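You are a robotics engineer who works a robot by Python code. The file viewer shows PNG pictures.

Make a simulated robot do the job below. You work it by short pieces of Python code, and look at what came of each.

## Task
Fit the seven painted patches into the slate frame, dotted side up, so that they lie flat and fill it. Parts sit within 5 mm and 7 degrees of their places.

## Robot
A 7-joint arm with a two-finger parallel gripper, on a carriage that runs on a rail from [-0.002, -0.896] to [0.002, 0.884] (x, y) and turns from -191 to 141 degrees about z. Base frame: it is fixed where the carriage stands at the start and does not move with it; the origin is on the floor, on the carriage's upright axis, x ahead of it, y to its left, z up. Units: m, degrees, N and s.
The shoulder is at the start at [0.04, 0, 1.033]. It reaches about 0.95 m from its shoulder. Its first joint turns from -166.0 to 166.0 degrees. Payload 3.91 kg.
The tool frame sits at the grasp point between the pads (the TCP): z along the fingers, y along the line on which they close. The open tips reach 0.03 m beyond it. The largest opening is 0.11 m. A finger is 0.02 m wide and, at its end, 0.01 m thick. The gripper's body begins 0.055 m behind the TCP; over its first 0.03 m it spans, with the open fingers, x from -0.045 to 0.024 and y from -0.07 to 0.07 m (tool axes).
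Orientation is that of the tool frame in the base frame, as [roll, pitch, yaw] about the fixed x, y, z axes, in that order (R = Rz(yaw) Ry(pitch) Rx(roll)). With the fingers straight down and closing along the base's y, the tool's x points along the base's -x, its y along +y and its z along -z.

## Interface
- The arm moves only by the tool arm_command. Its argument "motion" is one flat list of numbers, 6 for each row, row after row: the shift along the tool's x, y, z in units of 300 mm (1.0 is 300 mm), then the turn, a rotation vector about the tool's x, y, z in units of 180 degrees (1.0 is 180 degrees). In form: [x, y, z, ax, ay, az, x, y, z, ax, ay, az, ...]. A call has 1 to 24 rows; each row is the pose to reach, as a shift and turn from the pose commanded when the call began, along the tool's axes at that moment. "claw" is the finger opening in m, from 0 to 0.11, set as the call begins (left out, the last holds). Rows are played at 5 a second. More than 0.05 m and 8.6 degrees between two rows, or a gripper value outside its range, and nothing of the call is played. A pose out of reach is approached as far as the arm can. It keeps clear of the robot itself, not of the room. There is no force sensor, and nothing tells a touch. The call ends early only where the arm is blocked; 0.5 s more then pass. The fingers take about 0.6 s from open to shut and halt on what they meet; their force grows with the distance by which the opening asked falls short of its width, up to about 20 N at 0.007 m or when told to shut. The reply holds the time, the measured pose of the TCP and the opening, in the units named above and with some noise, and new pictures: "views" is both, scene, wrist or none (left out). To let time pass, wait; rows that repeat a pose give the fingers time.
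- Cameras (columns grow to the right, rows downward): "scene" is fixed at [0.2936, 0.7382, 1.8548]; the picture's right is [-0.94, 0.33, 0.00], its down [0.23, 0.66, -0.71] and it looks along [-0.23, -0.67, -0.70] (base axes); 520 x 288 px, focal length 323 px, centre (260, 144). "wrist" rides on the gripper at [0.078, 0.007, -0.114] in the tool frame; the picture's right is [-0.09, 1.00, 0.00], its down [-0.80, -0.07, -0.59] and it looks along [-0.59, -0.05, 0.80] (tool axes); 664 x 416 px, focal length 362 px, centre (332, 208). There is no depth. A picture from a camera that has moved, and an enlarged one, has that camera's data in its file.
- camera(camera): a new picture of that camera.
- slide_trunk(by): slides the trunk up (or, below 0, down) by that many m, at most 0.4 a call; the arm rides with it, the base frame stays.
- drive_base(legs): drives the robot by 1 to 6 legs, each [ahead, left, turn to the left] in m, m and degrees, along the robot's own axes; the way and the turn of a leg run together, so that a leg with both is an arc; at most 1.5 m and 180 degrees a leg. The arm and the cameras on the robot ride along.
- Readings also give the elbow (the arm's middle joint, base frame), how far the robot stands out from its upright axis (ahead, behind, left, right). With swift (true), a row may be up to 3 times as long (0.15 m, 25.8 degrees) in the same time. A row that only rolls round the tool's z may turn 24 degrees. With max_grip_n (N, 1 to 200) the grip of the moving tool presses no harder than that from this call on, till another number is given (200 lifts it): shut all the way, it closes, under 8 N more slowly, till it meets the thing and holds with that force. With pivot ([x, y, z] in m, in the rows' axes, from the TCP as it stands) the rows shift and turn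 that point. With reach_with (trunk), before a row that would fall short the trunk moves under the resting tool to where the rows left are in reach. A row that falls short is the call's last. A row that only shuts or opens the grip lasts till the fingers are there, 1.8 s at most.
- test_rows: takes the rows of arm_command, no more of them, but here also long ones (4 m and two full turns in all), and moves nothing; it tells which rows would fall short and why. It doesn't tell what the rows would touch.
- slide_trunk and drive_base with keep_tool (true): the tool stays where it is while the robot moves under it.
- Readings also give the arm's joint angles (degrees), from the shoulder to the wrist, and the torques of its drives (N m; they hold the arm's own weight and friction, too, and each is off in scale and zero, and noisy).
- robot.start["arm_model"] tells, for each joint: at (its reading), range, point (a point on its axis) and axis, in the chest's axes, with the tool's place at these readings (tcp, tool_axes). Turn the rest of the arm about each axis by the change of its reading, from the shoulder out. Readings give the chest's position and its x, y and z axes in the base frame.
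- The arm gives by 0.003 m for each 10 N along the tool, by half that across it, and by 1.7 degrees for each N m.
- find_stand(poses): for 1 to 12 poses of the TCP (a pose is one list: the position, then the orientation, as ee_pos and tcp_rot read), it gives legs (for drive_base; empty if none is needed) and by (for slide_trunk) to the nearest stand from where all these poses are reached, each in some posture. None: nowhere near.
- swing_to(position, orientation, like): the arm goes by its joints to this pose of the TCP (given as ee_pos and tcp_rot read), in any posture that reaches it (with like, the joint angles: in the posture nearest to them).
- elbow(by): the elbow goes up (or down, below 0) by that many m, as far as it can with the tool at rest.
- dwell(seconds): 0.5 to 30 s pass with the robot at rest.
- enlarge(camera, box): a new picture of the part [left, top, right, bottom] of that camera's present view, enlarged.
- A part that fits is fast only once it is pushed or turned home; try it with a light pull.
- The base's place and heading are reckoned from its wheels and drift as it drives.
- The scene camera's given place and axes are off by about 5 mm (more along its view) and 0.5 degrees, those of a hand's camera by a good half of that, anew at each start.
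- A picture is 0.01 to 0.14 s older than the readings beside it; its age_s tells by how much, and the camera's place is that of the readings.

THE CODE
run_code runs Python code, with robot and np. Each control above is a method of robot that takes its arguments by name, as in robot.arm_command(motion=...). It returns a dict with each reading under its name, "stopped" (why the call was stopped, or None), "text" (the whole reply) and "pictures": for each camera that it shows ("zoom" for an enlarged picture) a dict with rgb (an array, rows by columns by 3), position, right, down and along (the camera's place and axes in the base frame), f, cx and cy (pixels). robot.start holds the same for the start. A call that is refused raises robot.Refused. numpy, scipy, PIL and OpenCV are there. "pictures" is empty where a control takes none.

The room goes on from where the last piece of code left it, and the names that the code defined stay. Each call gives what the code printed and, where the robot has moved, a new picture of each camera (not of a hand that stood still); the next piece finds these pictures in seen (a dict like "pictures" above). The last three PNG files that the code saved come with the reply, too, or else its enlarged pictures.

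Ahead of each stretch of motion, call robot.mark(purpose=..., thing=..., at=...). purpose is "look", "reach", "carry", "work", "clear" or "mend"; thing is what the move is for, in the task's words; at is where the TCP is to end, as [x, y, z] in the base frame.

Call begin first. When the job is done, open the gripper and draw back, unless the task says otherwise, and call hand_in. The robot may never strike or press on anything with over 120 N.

Request:
begin()

```text
The code runs in /workdir/runs/start0.
t: 0.0
ee_pos: [0.1763, -0.4032, 1.0893]
tcp_rot: [180.0, 0.0, -180.0]
gripper_width: 0.11
joint angles: [39.8, 7.8, -34.4, 107.3, 4.8, 66.4, -75.8]
joint torques: [-0.51, -10.41, 0.0, -7.73, -0.04, -0.11, 0.09]
elbow: [0.0908, -0.0706, 1.4033]
trunk travel left (down, up): [-0.478, 0.112]
robot x, y, heading: [0.0013, -0.0048, 0.1]
stands out: [0.225, 0.209, 1.095, 1.106]
chest position: [0.0004, -0.0001, 1.0329]
chest axes: [[1.0, 0.0, 0.0], [0.0, 1.0, 0.0], [0.0, 0.0, 1.0]]
at 0 s; pictures: scene, wrist
```

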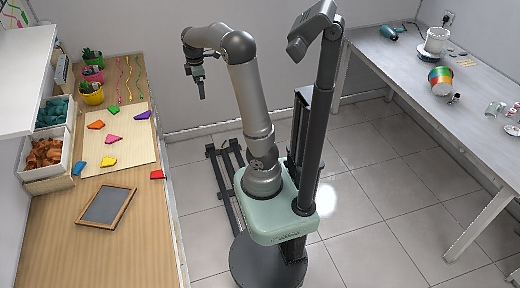

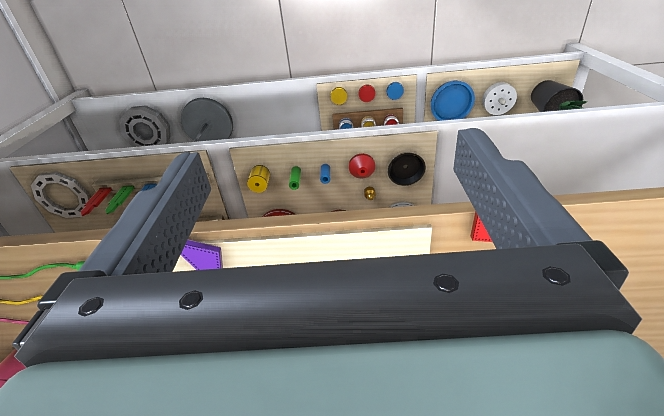

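```python
import pprint
s=robot.start
print({k:v for k,v in s.items() if k not in('pictures','text')})
for k,p in s['pictures'].items():
    print(k,{a:b for a,b in p.items() if a!='rgb'})
z1=robot.enlarge(camera='scene',box=[60,95,180,190])
z2=robot.enlarge(camera='scene',box=[60,165,180,245])
z3=robot.enlarge(camera='scene',box=[0,20,260,288])
print(z1['text'])
for k,p in z1['pictures'].items():
    print(k,p['rgb'].shape,{a:b for a,b in p.items() if a!='rgb'})
```

```text
{'stopped': None, 't': 0.0, 'ee_pos': [0.1763, -0.4032, 1.0893], 'tcp_rot': [180.0, 0.0, -180.0], 'gripper_width': 0.11, 'joint angles': [39.8, 7.8, -34.4, 107.3, 4.8, 66.4, -75.8], 'joint torques': [-0.51, -10.41, 0.0, -7.73, -0.04, -0.11, 0.09], 'elbow': [0.0908, -0.0706, 1.4033], 'trunk travel left (down, up)': [-0.478, 0.112], 'robot x, y, heading': [0.0013, -0.0048, 0.1], 'stands out': [0.225, 0.209, 1.095, 1.106], 'chest position': [0.0004, -0.0001, 1.0329], 'chest axes': [[1.0, 0.0, 0.0], [0.0, 1.0, 0.0], [0.0, 0.0, 1.0]], 'arm_model': {'at': [39.75, 7.8, -34.37, 107.25, 4.78, 66.35, -75.78], 'range': [[-164.0, 164.0], [-84.0, 118.0], [-147.0, 147.0], [2.0, 147.0], [-164.0, 164.0], [-115.0, 115.0], [-172.0, 172.0]], 'point': [[0.04, 0.0, -0.16], [0.04, 0.0, 0.0], [0.0519, -0.0099, 0.1129], [0.0898, -0.0691, 0.3723], [0.1224, -0.1853, 0.3606], [0.1775, -0.4027, 0.2625], [0.1774, -0.4028, 0.1925]], 'axis': [[0.0, 0.0, -1.0], [0.6395, 0.7688, 0.0], [0.1043, -0.0867, 0.9908], [0.9578, 0.277, -0.0766], [0.2248, -0.8882, -0.4007], [0.9694, 0.2455, -0.0003], [-0.0002, -0.0005, -1.0]], 'slides': [False, False, False, False, False, False, False], 'tcp': [0.1774, -0.4028, 0.0575], 'tool_axes': [[-1.0, 0.0002, 0.0002], [0.0002, 1.0, -0.0005], [-0.0002, -0.0005, -1.0]]}}
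scene {'position': array([0.2936, 0.7382, 1.8548]), 'right': array([-0.9439,  0.3303,  0.    ]), 'down': array([ 0.2326,  0.6646, -0.7101]), 'along': array([-0.2346, -0.6703, -0.7041]), 'f': 323.1, 'cx': 260.0, 'cy': 144.0, 'age_s': 0.021}
wrist {'position': array([ 0.099 , -0.3949,  1.2037]), 'right': array([ 0.0889,  0.996 , -0.0014]), 'down': array([ 0.8008, -0.0706,  0.5948]), 'along': array([ 0.5923, -0.0539, -0.8039]), 'f': 361.8, 'cx': 332.0, 'cy': 208.0, 'age_s': 0.023}
3.03 times; it has an f, cx and cy of its own
zoom (288, 520, 3) {'position': array([0.2936, 0.7382, 1.8548]), 'right': array([-0.9439,  0.3303,  0.    ]), 'down': array([ 0.2326,  0.6646, -0.7101]), 'along': array([-0.2346, -0.6703, -0.7041]), 'f': 979.6, 'cx': 684.4, 'cy': 148.5, 'age_s': 0.021}
at 0 s; pictures: 002_zoom.png, 003_zoom.png, 004_zoom.png
```

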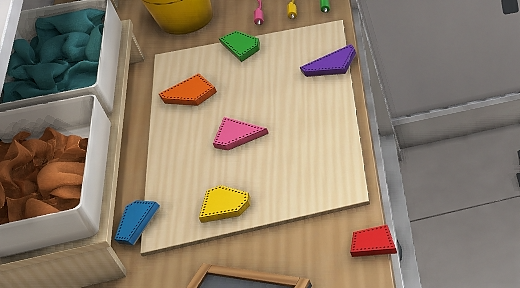

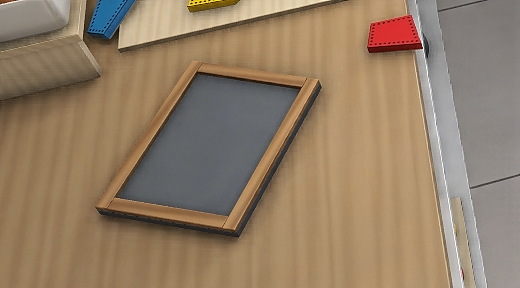

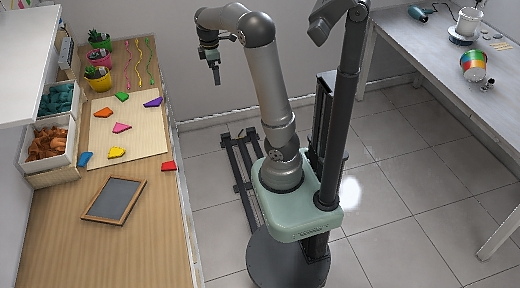

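```python
from PIL import Image
import cv2, os, pickle
def zoom(cam,box):
    z=robot.enlarge(camera=cam,box=box)
    return z['pictures']['zoom']
Z={}
def zc(cx,cy,w=86,h=48):
    return zoom('scene',[int(cx-w/2),int(cy-h/2),int(cx+w/2),int(cy+h/2)])
Z['a']=zc(118,117); Z['b']=zc(108,152); Z['c']=zc(135,172); Z['f1']=zc(108,206); Z['d']=zc(90,168)
for k,p in Z.items(): print(k,p['rgb'].shape,p['f'],p['cx'],p['cy'])
def save(name,ims,scale=2):
    ims=[cv2.resize(i,None,fx=scale,fy=scale,interpolation=cv2.INTER_CUBIC) for i in ims]
    Image.fromarray(np.vstack(ims)).save(name)
save('a.png',[Z['a']['rgb'],Z['b']['rgb']])
save('b.png',[Z['c']['rgb'],Z['d']['rgb']])
save('c.png',[Z['f1']['rgb']])
```

```text
a (288, 520, 3) 1938.8 1112.0 306.0
b (288, 520, 3) 1938.8 1172.0 96.0
c (288, 520, 3) 1938.8 1010.0 -24.0
f1 (288, 520, 3) 1938.8 1172.0 -228.0
d (288, 520, 3) 1938.8 1280.0 0.0
at 0 s; pictures: a.png, b.png, c.png
```

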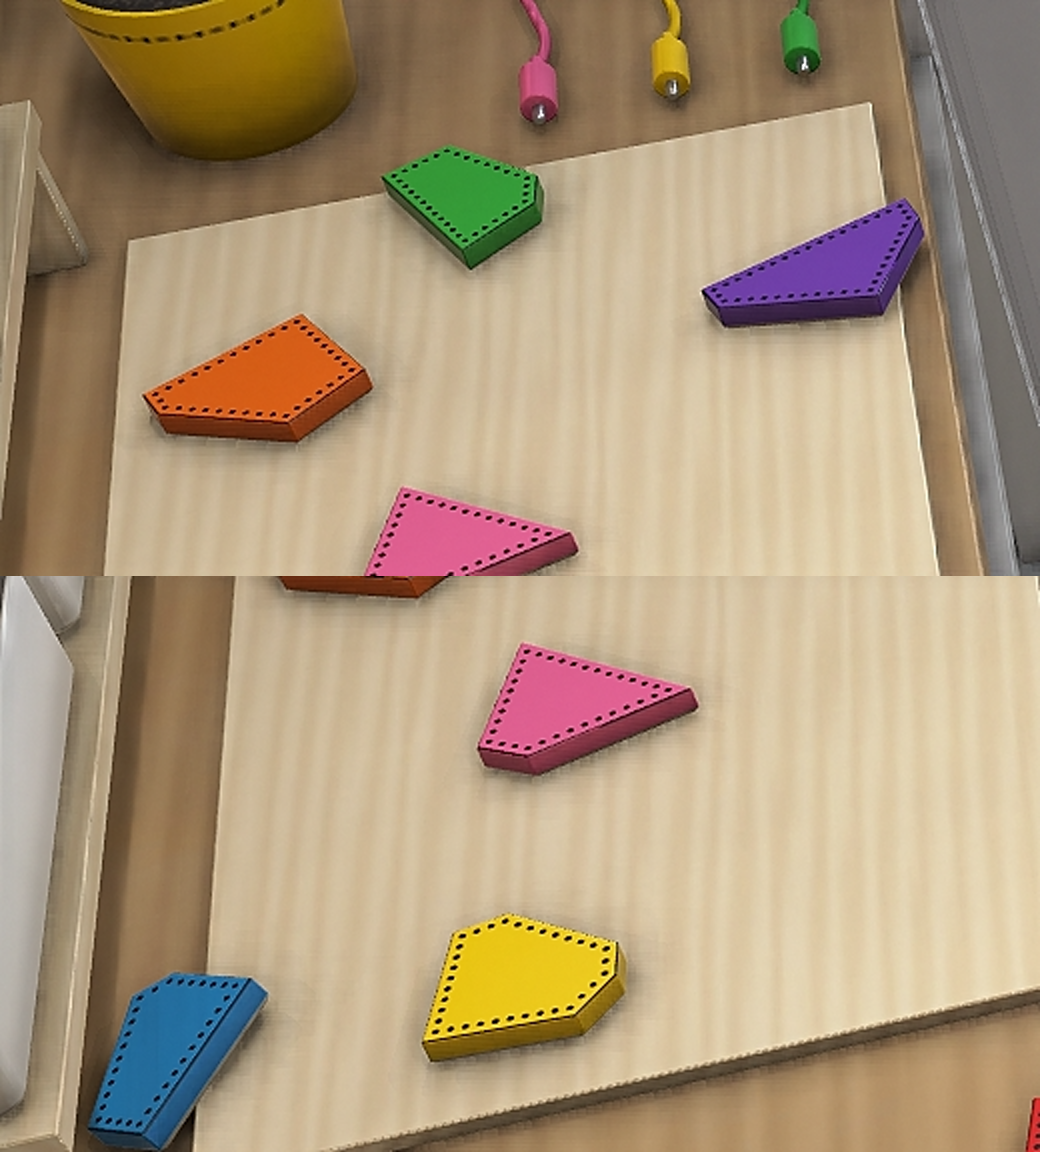

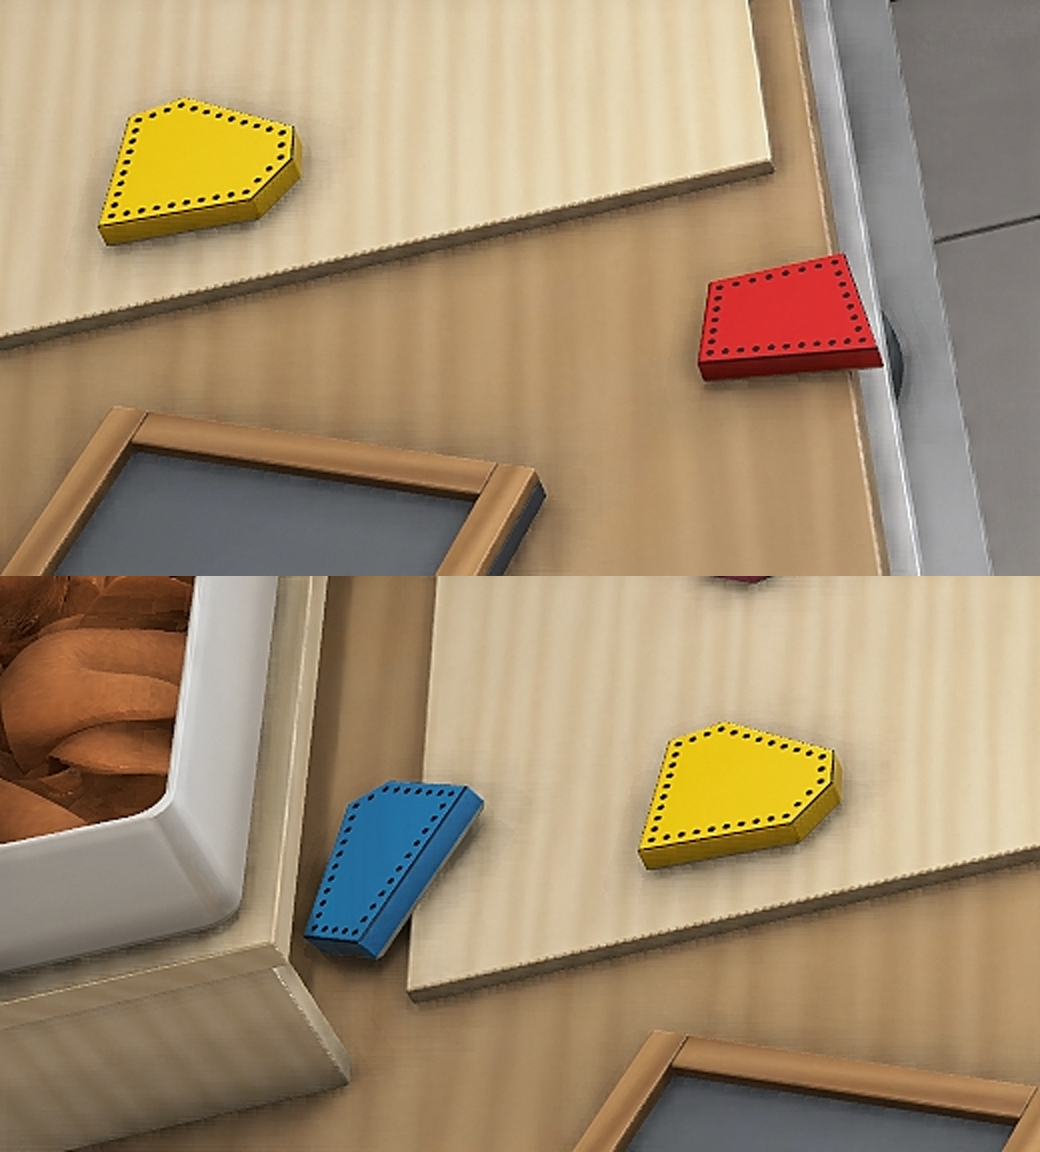

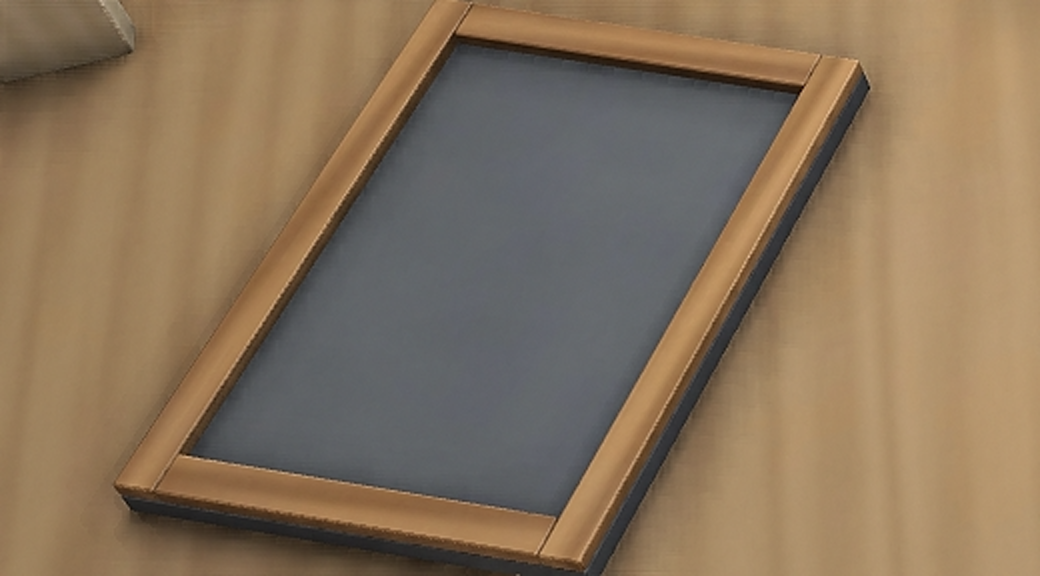

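```python
W={}
W['p']=zoom('wrist',[160,215,270,284]); W['r']=zoom('wrist',[410,190,520,259])
for k,p in W.items(): print(k,p['rgb'].shape,p['f'],p['cx'],p['cy'],p['position'],p['right'],p['down'],p['along'])
save('a.png',[W['p']['rgb'],W['r']['rgb']],1.5)
o=zoom('scene',[0,0,260,144]); o2=zoom('scene',[0,120,260,264])
save('b.png',[o['rgb'],o2['rgb']],2)
```

```text
p (416, 664, 3) 2181.1 1037.4 -42.2 [ 0.099  -0.3949  1.2037] [ 0.0889  0.996  -0.0014] [ 0.8008 -0.0706  0.5948] [ 0.5923 -0.0539 -0.8039]
r (416, 664, 3) 2181.1 -469.9 108.5 [ 0.099  -0.3949  1.2037] [ 0.0889  0.996  -0.0014] [ 0.8008 -0.0706  0.5948] [ 0.5923 -0.0539 -0.8039]
at 0 s; pictures: a.png, b.png
```

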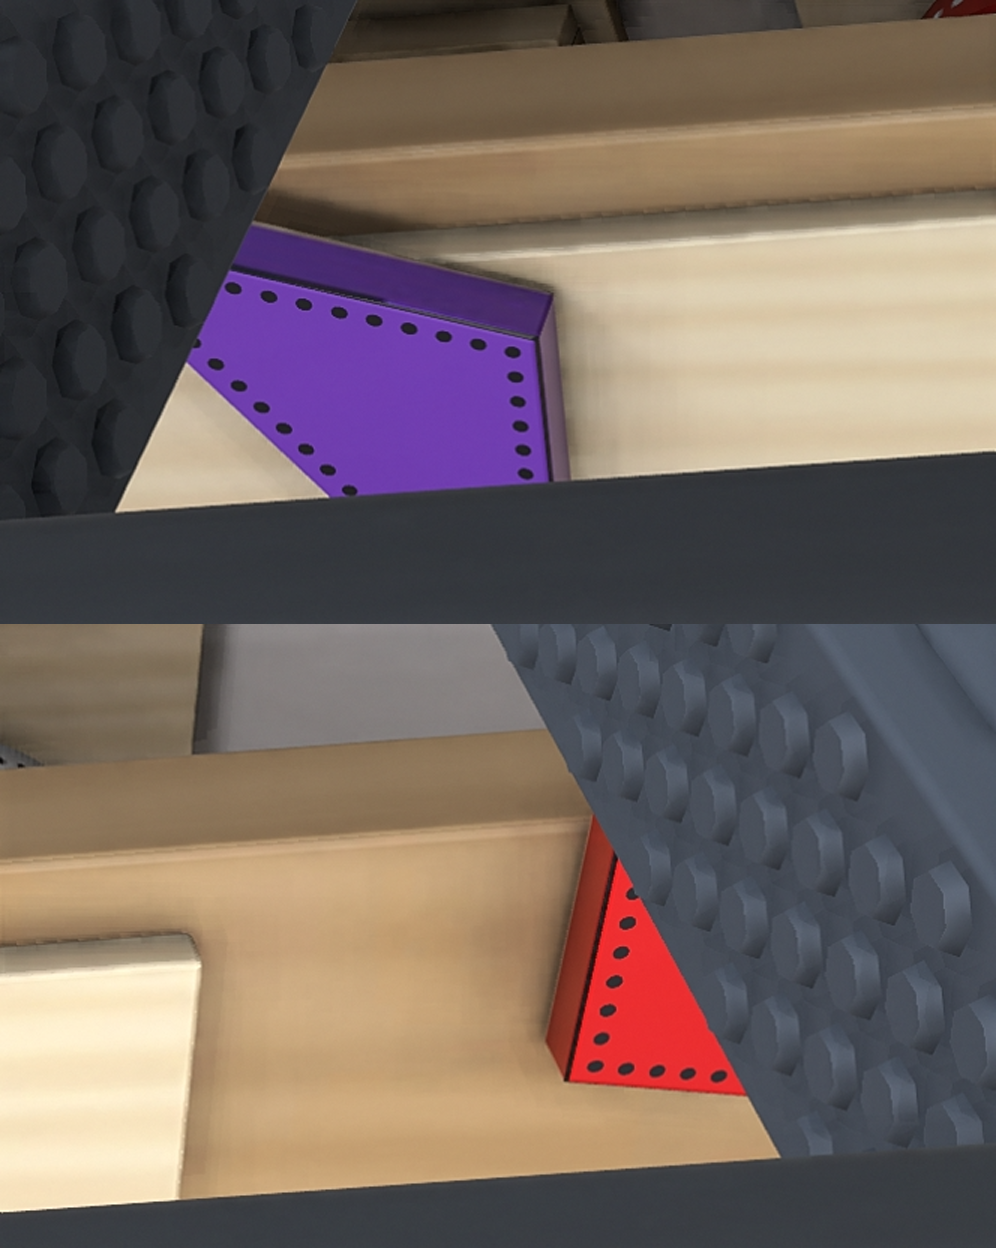

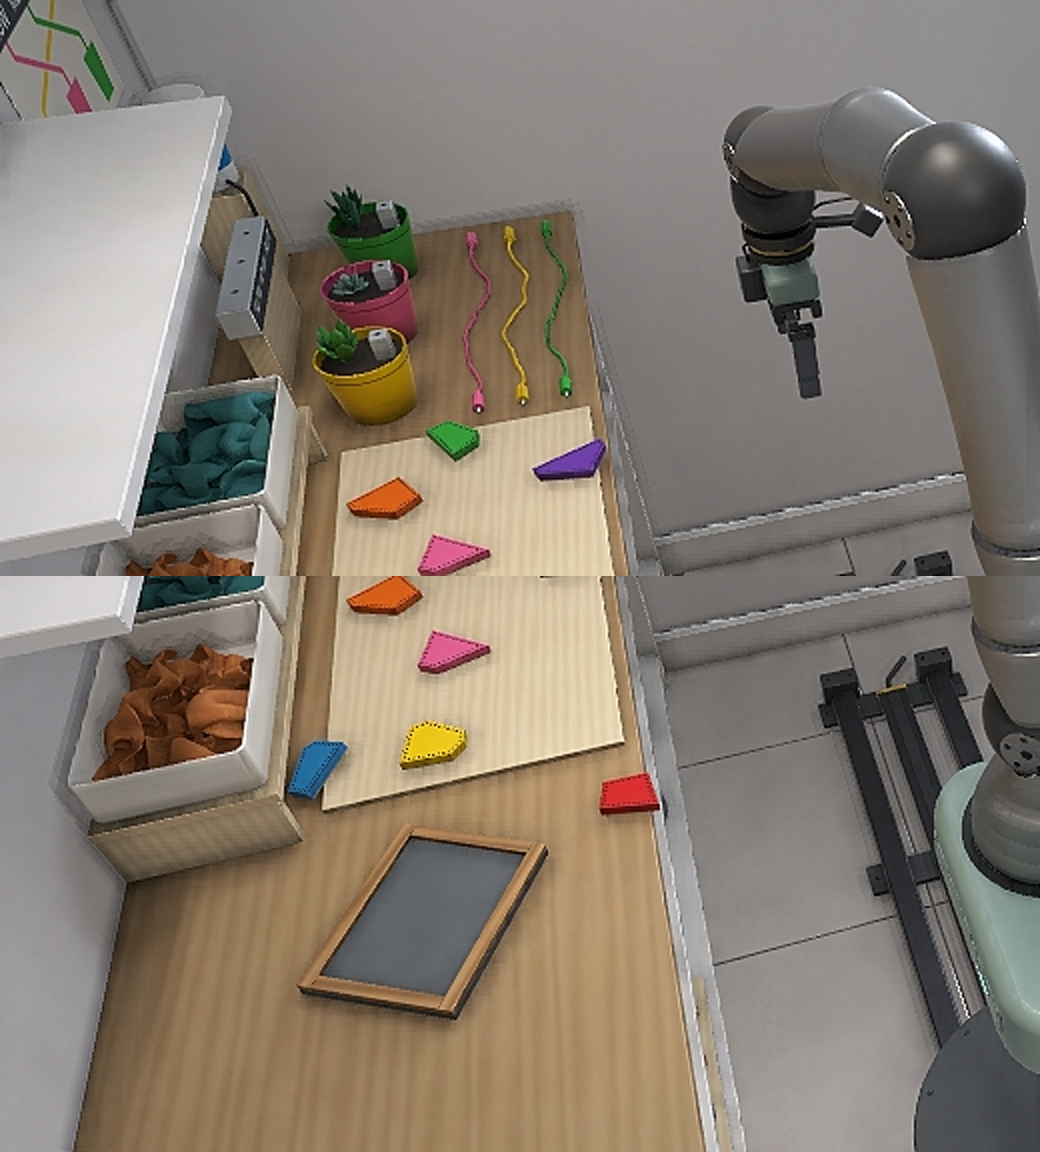

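```python
def ray(p,u,v):
    d=p['along']+p['right']*(u-p['cx'])/p['f']+p['down']*(v-p['cy'])/p['f']
    return np.array(p['position']),d/np.linalg.norm(d)
def tri(rs):
    A=np.zeros((3,3));b=np.zeros(3)
    for o,d in rs:
        M=np.eye(3)-np.outer(d,d);A+=M;b+=M@o
    x=np.linalg.solve(A,b)
    return x,[float(np.linalg.norm(np.cross(x-o,d))) for o,d in rs]
def onz(p,u,v,z):
    o,d=ray(p,u,v);return o+d*(z-o[2])/d[2]
def proj(p,X):
    X=np.atleast_2d(X)-p['position']
    z=X@p['along']
    return np.c_[p['cx']+p['f']*(X@p['right'])/z,p['cy']+p['f']*(X@p['down'])/z]
np.set_printoptions(precision=4,suppress=True,linewidth=150)
print(tri([ray(W['p'],535/1.5,338/1.5),ray(Z['a'],879/2,294/2)]))
print(tri([ray(W['p'],553/1.5,294/1.5),ray(Z['a'],883/2,314/2)]))
print(tri([ray(W['r'],567/1.5,456/1.5),ray(Z['c'],710/2,283/2)]))
print(tri([ray(W['r'],200/1.5,341/1.5),ray(Z['c'],772/2,160/2)]))
print(tri([ray(W['r'],191/1.5,311/1.5),ray(Z['c'],774/2,171/2)]))
```

```text
(array([ 0.4107, -0.5694,  0.854 ]), [0.0049067970577716695, 0.004906797057771682])
(array([ 0.4117, -0.5697,  0.8435]), [0.004936075076654722, 0.004936075076654686])
(array([ 0.4364, -0.2333,  0.8348]), [0.0047234379353612715, 0.0047234379353612455])
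(array([ 0.4106, -0.2884,  0.8318]), [0.005598253195093567, 0.005598253195093406])
(array([ 0.4108, -0.2885,  0.8254]), [0.005024106271157314, 0.005024106271157197])
at 0 s; pictures: none, as the robot has not moved
```

```python
raw={'green':('a',[(449,145),(538,175),(535,203),(467,251),(382,178)],0.843),
'purple':('a',[(905,199),(920,218),(879,294),(722,309),(702,290)],0.843),
'orange':('a',[(302,314),(368,367),(292,422),(161,416),(143,396)],0.843),
'pink':('b',[(523,68),(692,112),(531,180),(478,172)],0.843),
'yellow':('c',[(184,97),(295,126),(293,158),(254,202),(99,228),(129,118)],0.843),
'red':('c',[(710,283),(843,253),(878,347),(699,361)],0.837),
'blue':('d',[(386,207),(467,209),(361,365),(306,361),(349,230)],0.840),
'frame':('f1',[(456,36),(808,87),(556,517),(180,454)],0.837)}
def desc(P):
    P=np.array(P)[:,:2];n=len(P)
    E=np.roll(P,-1,0)-P;L=np.linalg.norm(E,axis=1)
    a=np.degrees(np.arctan2(E[:,1],E[:,0]))
    ang=180-np.abs((a-np.roll(a,1)+180)%360-180)
    A=0.5*np.sum(P[:,0]*np.roll(P[:,1],-1)-P[:,1]*np.roll(P[:,0],-1))
    return L*1000,ang,A*1e6
P0={}
for k,(z,pts,h) in raw.items():
    P0[k]=np.array([onz(Z[z],u/2,v/2,h) for u,v in pts])
    L,a,A=desc(P0[k]);print(k,P0[k].mean(0),'\n  L',L.round(1),'ang',a.round(1),'A',round(A))
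def rect(p,x0,x1,y0,y1,z,res=0.0005,img=None):
    # top view: up=+x, left=+y
    xs=np.arange(x1,x0,-res);ys=np.arange(y1,y0,-res)
    Y,X=np.meshgrid(ys,xs)
    uv=proj(p,np.c_[X.ravel(),Y.ravel(),np.full(X.size,z)]).reshape(*X.shape,2)-0.5
    return cv2.remap(p['rgb'] if img is None else img,uv[...,0].astype('f4'),uv[...,1].astype('f4'),cv2.INTER_CUBIC)
big=zoom('scene',[0,80,260,250])
Image.fromarray(rect(big,0.3,1.0,-0.8,0.2,0.835,0.001)).save('a.png')
```

```text
green [ 0.5616 -0.7011  0.843 ] 
  L [48.3 19.1 36.1 69.8 30.4] ang [108.1 128.4 136.2  77.   90.3] A -2532
purple [ 0.4273 -0.6049  0.843 ] 
  L [15.5 48.8 61.6 16.4 89.7] ang [ 85.7 137.8 104.6 125.   87. ] A -2868
orange [ 0.647  -0.6027  0.843 ] 
  L [49.5 37.5 52.5 16.4 66.9] ang [ 91.5 101.  115.9 138.2  93.4] A -3125
pink [ 0.5811 -0.4774  0.843 ] 
  L [76.1 61.  21.6 56.9] ang [ 69.1  55.7 131.7 103.6] A -2515
yellow [ 0.5917 -0.3401  0.843 ] 
  L [46.3 15.8 21.8 51.1 52.3 19.1] ang [129.9 122.8 146.1 122.4  84.7 114.1] A -2855
red [ 0.4101 -0.2062  0.837 ] 
  L [44.8 46.8 59.4 34.7] ang [100.1  98.9  69.4  91.6] A -2064
blue [ 0.7159 -0.3513  0.84  ] 
  L [28.9 71.9 19.5 60.4 13.9] ang [126.6  85.   91.7 104.3 132.4] A -2029
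frame [ 0.6056 -0.1186  0.837 ] 
  L [124.  162.1 122.3 161.2] ang [90.4 89.  90.6 90. ] A -19904
at 0 s; pictures: a.png
```

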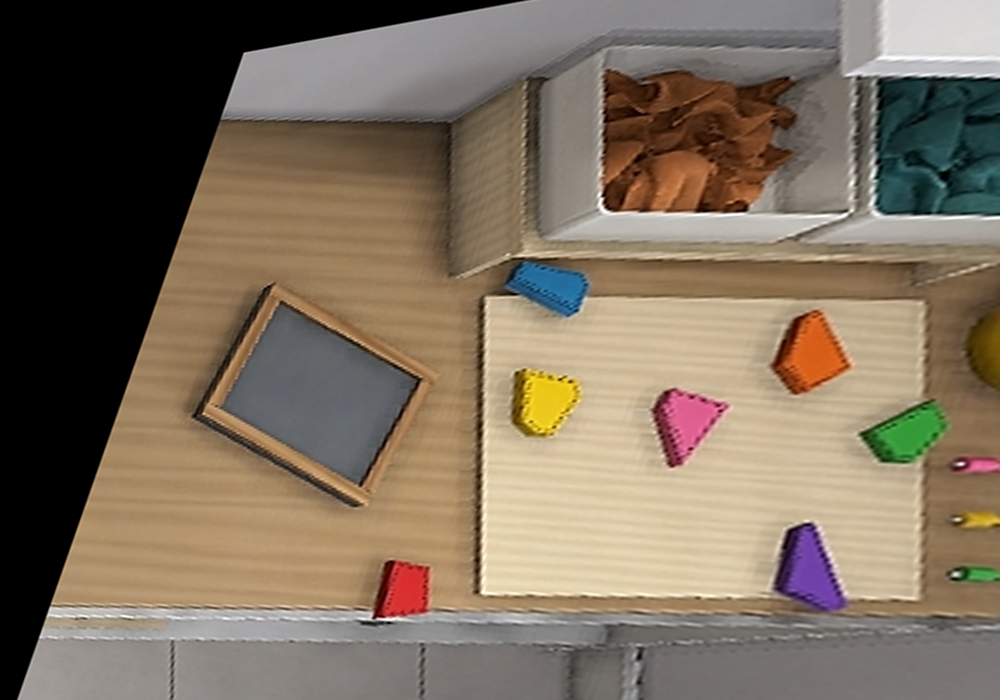

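```python
def avgzoom(cam,box,n=4):
    ps=[zoom(cam,box) for _ in range(n)]
    p=dict(ps[0]);p['rgb']=np.mean([q['rgb'].astype('f4') for q in ps],0).round().astype('u1');return p
S0=robot.start['pictures']['scene']
SZ={}
for k in P0:
    c=proj(S0,P0[k].mean(0))[0]
    if k=='frame': SZ[k]=avgzoom('scene',[60,178,156,232])
    else: SZ[k]=avgzoom('scene',[int(c[0]-43),int(c[1]-24),int(c[0]-43)+86,int(c[1]-24)+48])
ims=[]
for k in P0:
    if k=='frame':continue
    p=SZ[k];c=proj(p,P0[k].mean(0))[0].astype(int)
    im=p['rgb'][c[1]-50:c[1]+50,c[0]-70:c[0]+70]
    ims.append(cv2.resize(im,None,fx=3.5,fy=3.5,interpolation=cv2.INTER_CUBIC))
ims.append(ims[0]*0);ims.append(ims[0]*0)
Image.fromarray(np.vstack([np.hstack(ims[i:i+3]) for i in (0,3,6)])).save('a.png')
save('b.png',[SZ['frame']['rgb']],2.5)
```

```text
at 0 s; pictures: a.png, b.png
```

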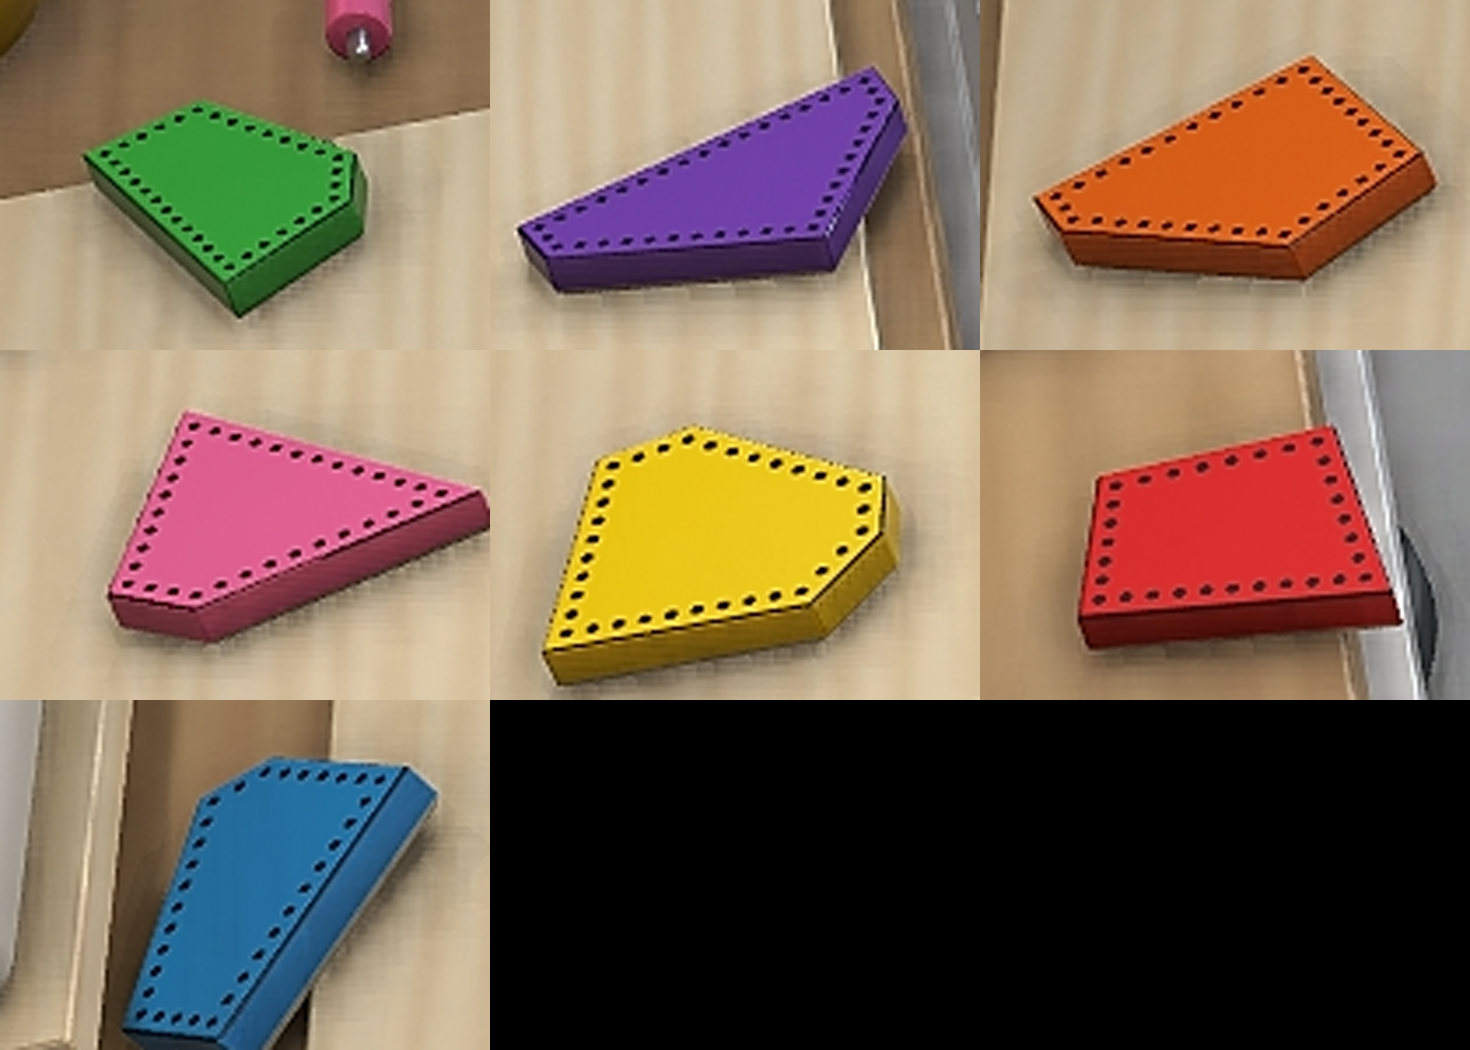

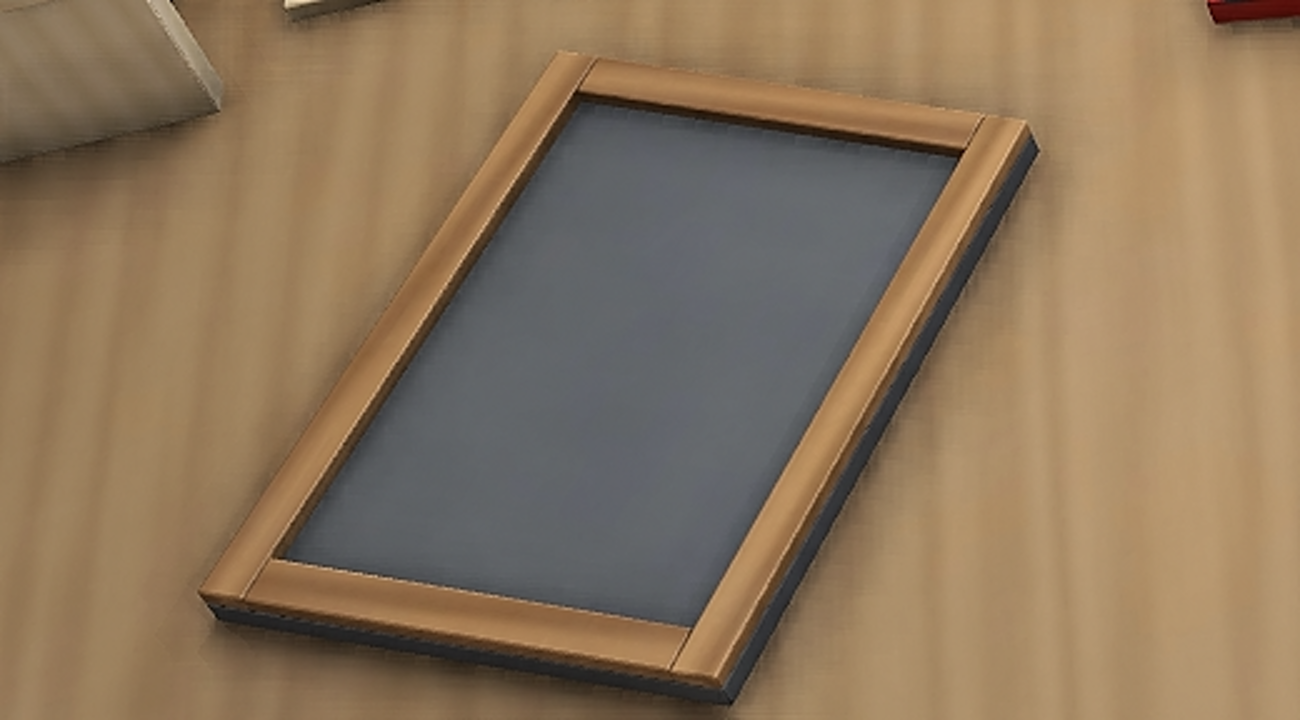

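```python
from scipy import ndimage as ni, optimize as op
def dots(p,poly_uv,sig=1.0,bg=7,thr=0.25,shrink=1.5):
    im=p['rgb'].astype('f4').max(2)
    m=np.zeros(im.shape,'u1');cv2.fillPoly(m,[np.round((poly_uv-0.5)*16).astype('i4')],1,shift=4)
    dist=ni.distance_transform_edt(m)
    b=cv2.morphologyEx(im,cv2.MORPH_CLOSE,cv2.getStructuringElement(cv2.MORPH_ELLIPSE,(bg,bg)))
    b=np.median(im[dist>0.5*dist.max()])
    d=np.clip(1-im/b,0,1)
    g=ni.gaussian_filter(d,sig)
    pk=(g==ni.maximum_filter(g,3))&(g>thr)&(dist>shrink)
    out=[]
    for v,u in zip(*np.nonzero(pk)):
        w=g[v-1:v+2,u-1:u+2]
        gx=(w[1,2]-w[1,0])/2;gy=(w[2,1]-w[0,1])/2
        H=np.array([[w[1,2]-2*w[1,1]+w[1,0],(w[2,2]-w[2,0]-w[0,2]+w[0,0])/4],[0,w[2,1]-2*w[1,1]+w[0,1]]]);H[1,0]=H[0,1]
        ev=np.linalg.eigvalsh(H)
        if ev[1]>0.2*ev[0]: continue
        s=-np.linalg.solve(H,[gx,gy])
        out.append([u+0.5+s[0],v+0.5+s[1]])
    return np.array(out)
def inset(P,d):
    P=np.array(P)[:,:2];n=len(P)
    E=np.roll(P,-1,0)-P;T=E/np.linalg.norm(E,axis=1)[:,None]
    sgn=np.sign(desc(P)[2]);N=sgn*np.c_[-T[:,1],T[:,0]]
    c=(N*P).sum(1)+d
    return np.array([np.linalg.solve(np.array([N[i-1],N[i]]),[c[i-1],c[i]]) for i in range(n)])
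names=[k for k in P0 if k!='frame']
D0={};ims=[]
for k in names:
    p=SZ[k];uv=proj(p,P0[k]);d=dots(p,uv,sig=0.8,shrink=2.0);D0[k]=d
    c=uv.mean(0).astype(int);x0=c[0]-70;y0=c[1]-50
    im=cv2.resize(p['rgb'][y0:y0+100,x0:x0+140],None,fx=3.5,fy=3.5,interpolation=cv2.INTER_CUBIC)
    for q in d: cv2.circle(im,tuple(((q-[x0,y0])*3.5-0.5).round().astype(int)),2,(255,255,255),-1)
    ims.append(im);print(k,len(d))
ims+= [ims[0]*0]*2
Image.fromarray(np.vstack([np.hstack(ims[i:i+3]) for i in (0,3,6)])).save('a.png')
```

```text
green 34
purple 39
orange 36
pink 34
yellow 34
red 30
blue 33
at 0 s; pictures: a.png
```

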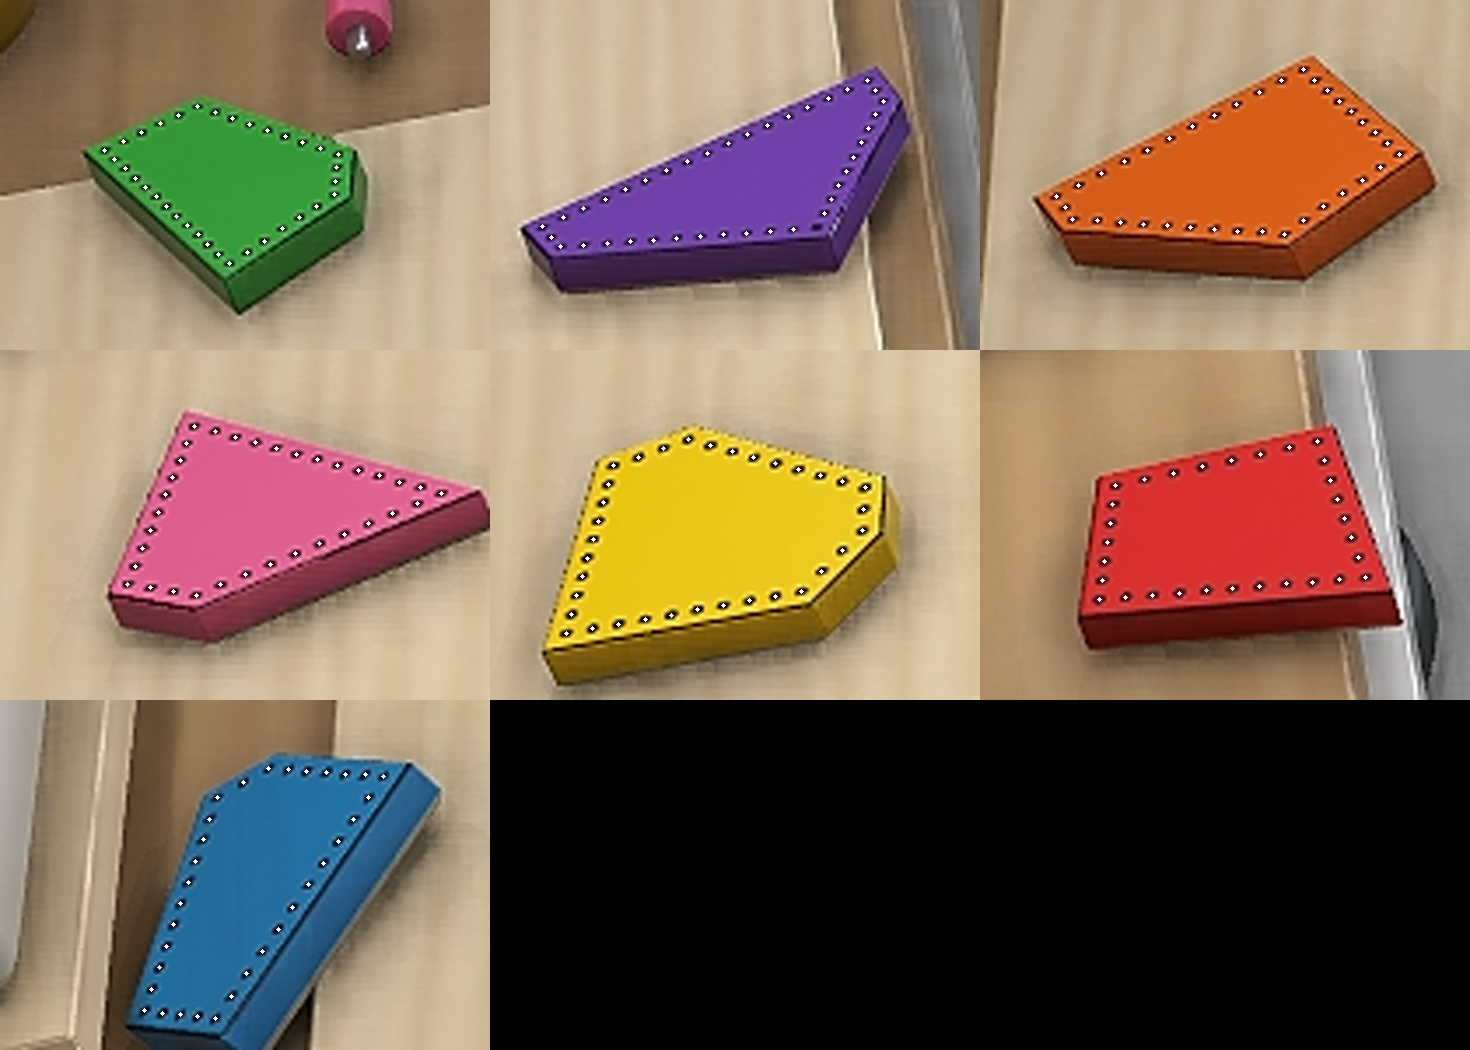

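```python
CNT={'green':[8,3,6,12,5],'purple':[2,9,11,2,16],'orange':[8,6,9,2,11],'pink':[12,10,3,9],'yellow':[8,2,3,9,9,3],'red':[7,7,10,6],'blue':[6,11,4,10,2]}
def Wm(k):
    c=CNT[k];n=len(c);M=[]
    for i in range(n):
        for j in range(c[i]):
            r=np.zeros(n);r[i]=1-j/c[i];r[(i+1)%n]=j/c[i];M.append(r)
    return np.array(M)
from scipy.spatial import cKDTree
Q0={};ID0={}
for k in names:
    h=P0[k][0,2];X=np.array([onz(SZ[k],u,v,h)[:2] for u,v in D0[k]])
    Q=inset(P0[k],0.003);M=Wm(k)
    for it in range(10):
        C=np.linalg.norm(X[:,None]-(M@Q)[None],axis=2)
        i,j=op.linear_sum_assignment(C**2)
        Q=np.linalg.lstsq(M[j],X[i],rcond=None)[0]
    r=X[i]-M[j]@Q
    Q0[k]=Q;ID0[k]=j
    L,a,A=desc(Q);print(k,'rms',(r.std(0)*1000).round(2),'spacing',(L/CNT[k]).round(2))
    L,a,A=desc(inset(Q,-0.003));print('  L',L.round(1),'ang',a.round(1),'A',round(A))
    print('  click-vs-model',((inset(Q,-0.003)-P0[k][:,:2])*1000).round(1).tolist())
```

```text
green rms [0.06 0.06] spacing [5.47 5.26 5.1  5.08 4.74]
  L [47.3 18.5 35.6 67.6 28.8] ang [109.4 129.3 132.9  78.5  89.9] A -2388
  click-vs-model [[0.4, 0.2], [1.2, -0.3], [1.0, -0.9], [1.7, -2.5], [-0.7, -1.3]]
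purple rms [0.06 0.06] spacing [4.77 5.17 5.25 4.66 5.14]
  L [14.  50.  61.7 13.9 88.5] ang [ 84.3 139.5 102.1 123.9  90.2] A -2732
  click-vs-model [[0.5, 0.0], [1.2, -1.4], [1.3, -0.1], [1.0, -2.2], [-0.7, -0.2]]
orange rms [0.06 0.09] spacing [5.42 5.26 5.48 5.13 5.4 ]
  L [48.8 35.9 52.4 14.1 65.1] ang [ 90.1 101.4 115.4 137.1  96. ] A -2930
  click-vs-model [[0.7, 0.4], [2.3, 0.5], [1.7, -1.2], [0.8, -2.6], [-0.8, -0.8]]
pink rms [0.05 0.08] spacing [5.34 5.29 5.35 5.49]
  L [74.2 59.9 19.7 56.2] ang [ 68.   55.9 131.3 104.8] A -2376
  click-vs-model [[0.2, -0.2], [2.3, -0.7], [1.4, -1.5], [-0.4, -0.8]]
yellow rms [0.04 0.05] spacing [5.29 6.07 5.91 4.94 5.06 4.89]
  L [45.3 14.8 20.2 49.3 51.  18. ] ang [131.9 123.7 141.7 127.5  83.3 111.9] A -2620
  click-vs-model [[0.2, 0.7], [1.3, 0.5], [1.1, -0.5], [1.3, -2.7], [-0.5, -1.7], [-0.6, -0.3]]
red rms [0.04 0.04] spacing [5.54 5.49 5.05 4.81]
  L [43.8 45.3 57.8 34.3] ang [99.9 98.8 70.3 91. ] A -1972
  click-vs-model [[-0.5, 0.1], [0.5, 0.5], [1.1, -0.9], [-0.4, -0.2]]
blue rms [0.06 0.09] spacing [4.   5.8  3.7  5.62 5.41]
  L [28.6 69.9 20.1 59.9 13.8] ang [126.5  88.1  89.8 106.  129.5] A -2009
  click-vs-model [[0.1, -0.3], [1.1, 1.2], [0.7, -0.8], [0.9, -1.7], [0.4, -1.1]]
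at 0 s; pictures: none, as the robot has not moved
```

```python
from scipy.spatial.transform import Rotation as Rot
def R2(a): return np.array([[np.cos(a),-np.sin(a)],[np.sin(a),np.cos(a)]])
ADJ=[('orange',1,'green',2),('green',0,'red',1),('red',3,'blue',0),('blue',3,'pink',3),('pink',1,'purple',2),('purple',0,'orange',3),
('yellow',0,'red',0),('yellow',1,'blue',4),('yellow',2,'pink',2),('yellow',3,'purple',1),('yellow',4,'orange',2),('yellow',5,'green',1)]
# frame coords: long side along X. clockwise: top side (y=+b) runs +x
WALL=[('purple',4,0),('orange',4,0),('orange',0,1),('green',3,1),('green',4,2),('red',2,2),('blue',1,2),('blue',2,3),('pink',0,3),('purple',3,3)]
WN=np.array([[0,1],[1,0],[0,-1],[-1,0]],float)
def outn(P,i):
    e=P[(i+1)%len(P)]-P[i];e=e/np.linalg.norm(e);return np.array([-e[1],e[0]])  # clockwise polygon
def solve_puzzle(SH,free_blue=True):
    def unpack(x):
        L={}
        for n,k in enumerate(names):
            L[k]=(SH[k]-SH[k].mean(0))@R2(x[3*n+2]).T+x[3*n:3*n+2]
        if free_blue: L['blue']=x[24:34].reshape(5,2)
        return L,x[21],x[22],x[23]
    def res(x):
        L,a,b,g=unpack(x);r=[]
        for k,i,l,j in ADJ:
            for (A,ia,B,ib) in((L[k],i,L[l],j),(L[l],j,L[k],i)):
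                if np.linalg.norm(A[ia]-A[(ia+1)%len(A)])<1e-4: r+=[0,0];continue
                n=outn(A,ia)
                r+=[(B[ib]-A[ia])@n-g,(B[(ib+1)%len(B)]-A[ia])@n-g]
        for k,i,w in WALL:
            for q in (L[k][i],L[k][(i+1)%len(L[k])]): r.append(q@WN[w]-(b if w%2==0 else a))
        if free_blue: r+=list(x[18:21]*1e-3)
        return np.array(r)*1000
    x=np.zeros(34 if free_blue else 24);x[21:24]=[0.077,0.057,0.008]
    init={'purple':(-.03,.04),'orange':(.05,.04),'green':(.06,-.025),'red':(.02,-.04),'blue':(-.045,-.045),'pink':(-.055,0),'yellow':(0,0)}
    for n,k in enumerate(names):
        x[3*n:3*n+2]=init[k]
        ws=[w for w in WALL if w[0]==k]
        if ws: nn=outn(SH[k],ws[0][1]);t=WN[ws[0][2]]
        else: nn=outn(SH[k],0);t=np.array([0.1,-1])
        x[3*n+2]=np.arctan2(t[1],t[0])-np.arctan2(nn[1],nn[0])
    if free_blue: x[24:34]=((SH['blue']-SH['blue'].mean(0))@R2(x[20]).T+x[18:20]).ravel()
    o=op.least_squares(res,x,x_scale=0.01)
    L,a,b,g=unpack(o.x);print('rms',o.fun.std().round(3),'max',abs(o.fun).max().round(2),'dots box',2000*a,2000*b,'dot gap',g*1000)
    return L,a,b,g
LAY,a_,b_,g_=solve_puzzle(Q0)
print('blue',desc(LAY['blue']),desc(LAY['blue'])[0]/CNT['blue'])
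import matplotlib; matplotlib.use('Agg'); import matplotlib.pyplot as plt
COL={'green':'g','purple':'purple','orange':'orange','pink':'hotpink','yellow':'gold','red':'r','blue':'tab:blue'}
fig,ax=plt.subplots(figsize=(10,8))
for k in names:
    P=inset(LAY[k],-0.003)*1000;ax.fill(*P.T,color=COL[k],alpha=.6)
    for i in range(len(P)): m=(P[i]+P[(i+1)%len(P)])/2-4*outn(P,i);ax.text(*m,'e%d'%i,ha='center',va='center')
ax.plot([-81,81,81,-81,-81],[-61.5,-61.5,61.5,61.5,-61.5],'k');ax.set_aspect('equal');fig.savefig('a.png')
# blue pose
Mb=Wm('blue');B3=np.c_[Mb@(LAY['blue']-LAY['blue'].mean(0)),np.zeros(len(Mb))]
def rb(x): return (proj(SZ['blue'],Rot.from_rotvec(x[:3]).apply(B3[ID0['blue']])+x[3:])-D0['blue']).ravel()
best=None
for yaw in range(0,360,45):
    o=op.least_squares(rb,np.r_[(Rot.from_euler('y',20,degrees=True)*Rot.from_euler('z',yaw,degrees=True)).as_rotvec(),0.715,-0.35,0.84])
    print(round(o.cost,2),o.x[3:],Rot.from_rotvec(o.x[:3]).apply([0,0,1]))
# riser
pb=onz(Z['d'],350/2,504/2,0.825);print('riser foot',pb)
for z in (0.88,0.89,0.9,0.91,0.92): print(z,onz(Z['d'],275/2,369/2,z),onz(Z['d'],310/2,0,z))
```

```text
rms 0.06 max 0.17 dots box 151.31645581820058 113.67465908474544 dot gap 9.393524965941307
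blue (array([30.9198, 57.8835, 18.8664, 53.4749, 11.1042]), array([136.3073,  89.1127,  90.    , 111.9156, 112.6645]), np.float64(-1710.2456965545912)) [5.1533 5.2621 4.7166 5.3475 5.5521]
Traceback (most recent call last):
  File "code9", line 43, in <module>
    import matplotlib; matplotlib.use('Agg'); import matplotlib.pyplot as plt
    ^^^^^^^^^^^^^^^^^
ModuleNotFoundError: No module named 'matplotlib'
at 0 s; pictures: none, as the robot has not moved
```

```python
COL={'green':(40,160,50),'purple':(120,60,180),'orange':(230,100,20),'pink':(235,100,160),'yellow':(235,200,20),'red':(220,40,40),'blue':(30,120,190)}
def drawlay(L,extra=None,name='a.png',s=5):
    im=np.full((800,1000,3),255,'u1');f=lambda P:np.round(np.c_[500+np.atleast_2d(P)[:,0]*1000*s,400-np.atleast_2d(P)[:,1]*1000*s]).astype('i4')
    for k in L:
        P=inset(L[k],-0.0035);cv2.fillPoly(im,[f(P)],COL[k])
        for i in range(len(P)): m=(P[i]+P[(i+1)%len(P)])/2-.004*outn(P,i);cv2.putText(im,'e%d'%i,tuple(f(m)[0]+[-10,5]),0,0.5,(0,0,0),1)
    cv2.polylines(im,[f(np.array([[-81,-61.5],[81,-61.5],[81,61.5],[-81,61.5]])/1000)],True,(0,0,0),2)
    for P,c in (extra or []): cv2.polylines(im,[f(P)],True,c,2)
    Image.fromarray(im).save(name)
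drawlay(LAY)
Mb=Wm('blue');B3=np.c_[Mb@(LAY['blue']-LAY['blue'].mean(0)),np.zeros(len(Mb))]
def rb(x): return (proj(SZ['blue'],Rot.from_rotvec(x[:3]).apply(B3[ID0['blue']])+x[3:])-D0['blue']).ravel()
for yaw in range(0,360,90):
    o=op.least_squares(rb,np.r_[(Rot.from_euler('y',20,degrees=True)*Rot.from_euler('z',yaw,degrees=True)).as_rotvec(),0.715,-0.35,0.84])
    print(round(o.cost,2),o.x[3:],Rot.from_rotvec(o.x[:3]).apply([0,0,1]))
pb=onz(Z['d'],350/2,504/2,0.825);print('riser foot',pb)
for z in (0.88,0.89,0.9,0.91,0.92): print(z,onz(Z['d'],275/2,369/2,z),onz(Z['d'],310/2,0,z))
o=avgzoom('scene',[10,110,130,200],2);save('b.png',[o['rgb']],2.5);OB=o
```

```text
0.37 [ 0.7152 -0.3482  0.8431] [ 0.2659 -0.0032  0.964 ]
0.37 [ 0.7152 -0.3482  0.8431] [ 0.2659 -0.0032  0.964 ]
0.37 [ 0.7152 -0.3482  0.8431] [ 0.2659 -0.0032  0.964 ]
0.37 [ 0.7152 -0.3482  0.8431] [ 0.2659 -0.0032  0.964 ]
riser foot [ 0.725  -0.2603  0.825 ]
0.88 [ 0.7278 -0.2745  0.88  ] [ 0.7271 -0.4551  0.88  ]
0.89 [ 0.7234 -0.2641  0.89  ] [ 0.7226 -0.4429  0.89  ]
0.9 [ 0.7189 -0.2537  0.9   ] [ 0.7182 -0.4307  0.9   ]
0.91 [ 0.7145 -0.2434  0.91  ] [ 0.7137 -0.4184  0.91  ]
0.92 [ 0.71  -0.233  0.92 ] [ 0.7093 -0.4062  0.92  ]
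at 0 s; pictures: a.png, b.png
```

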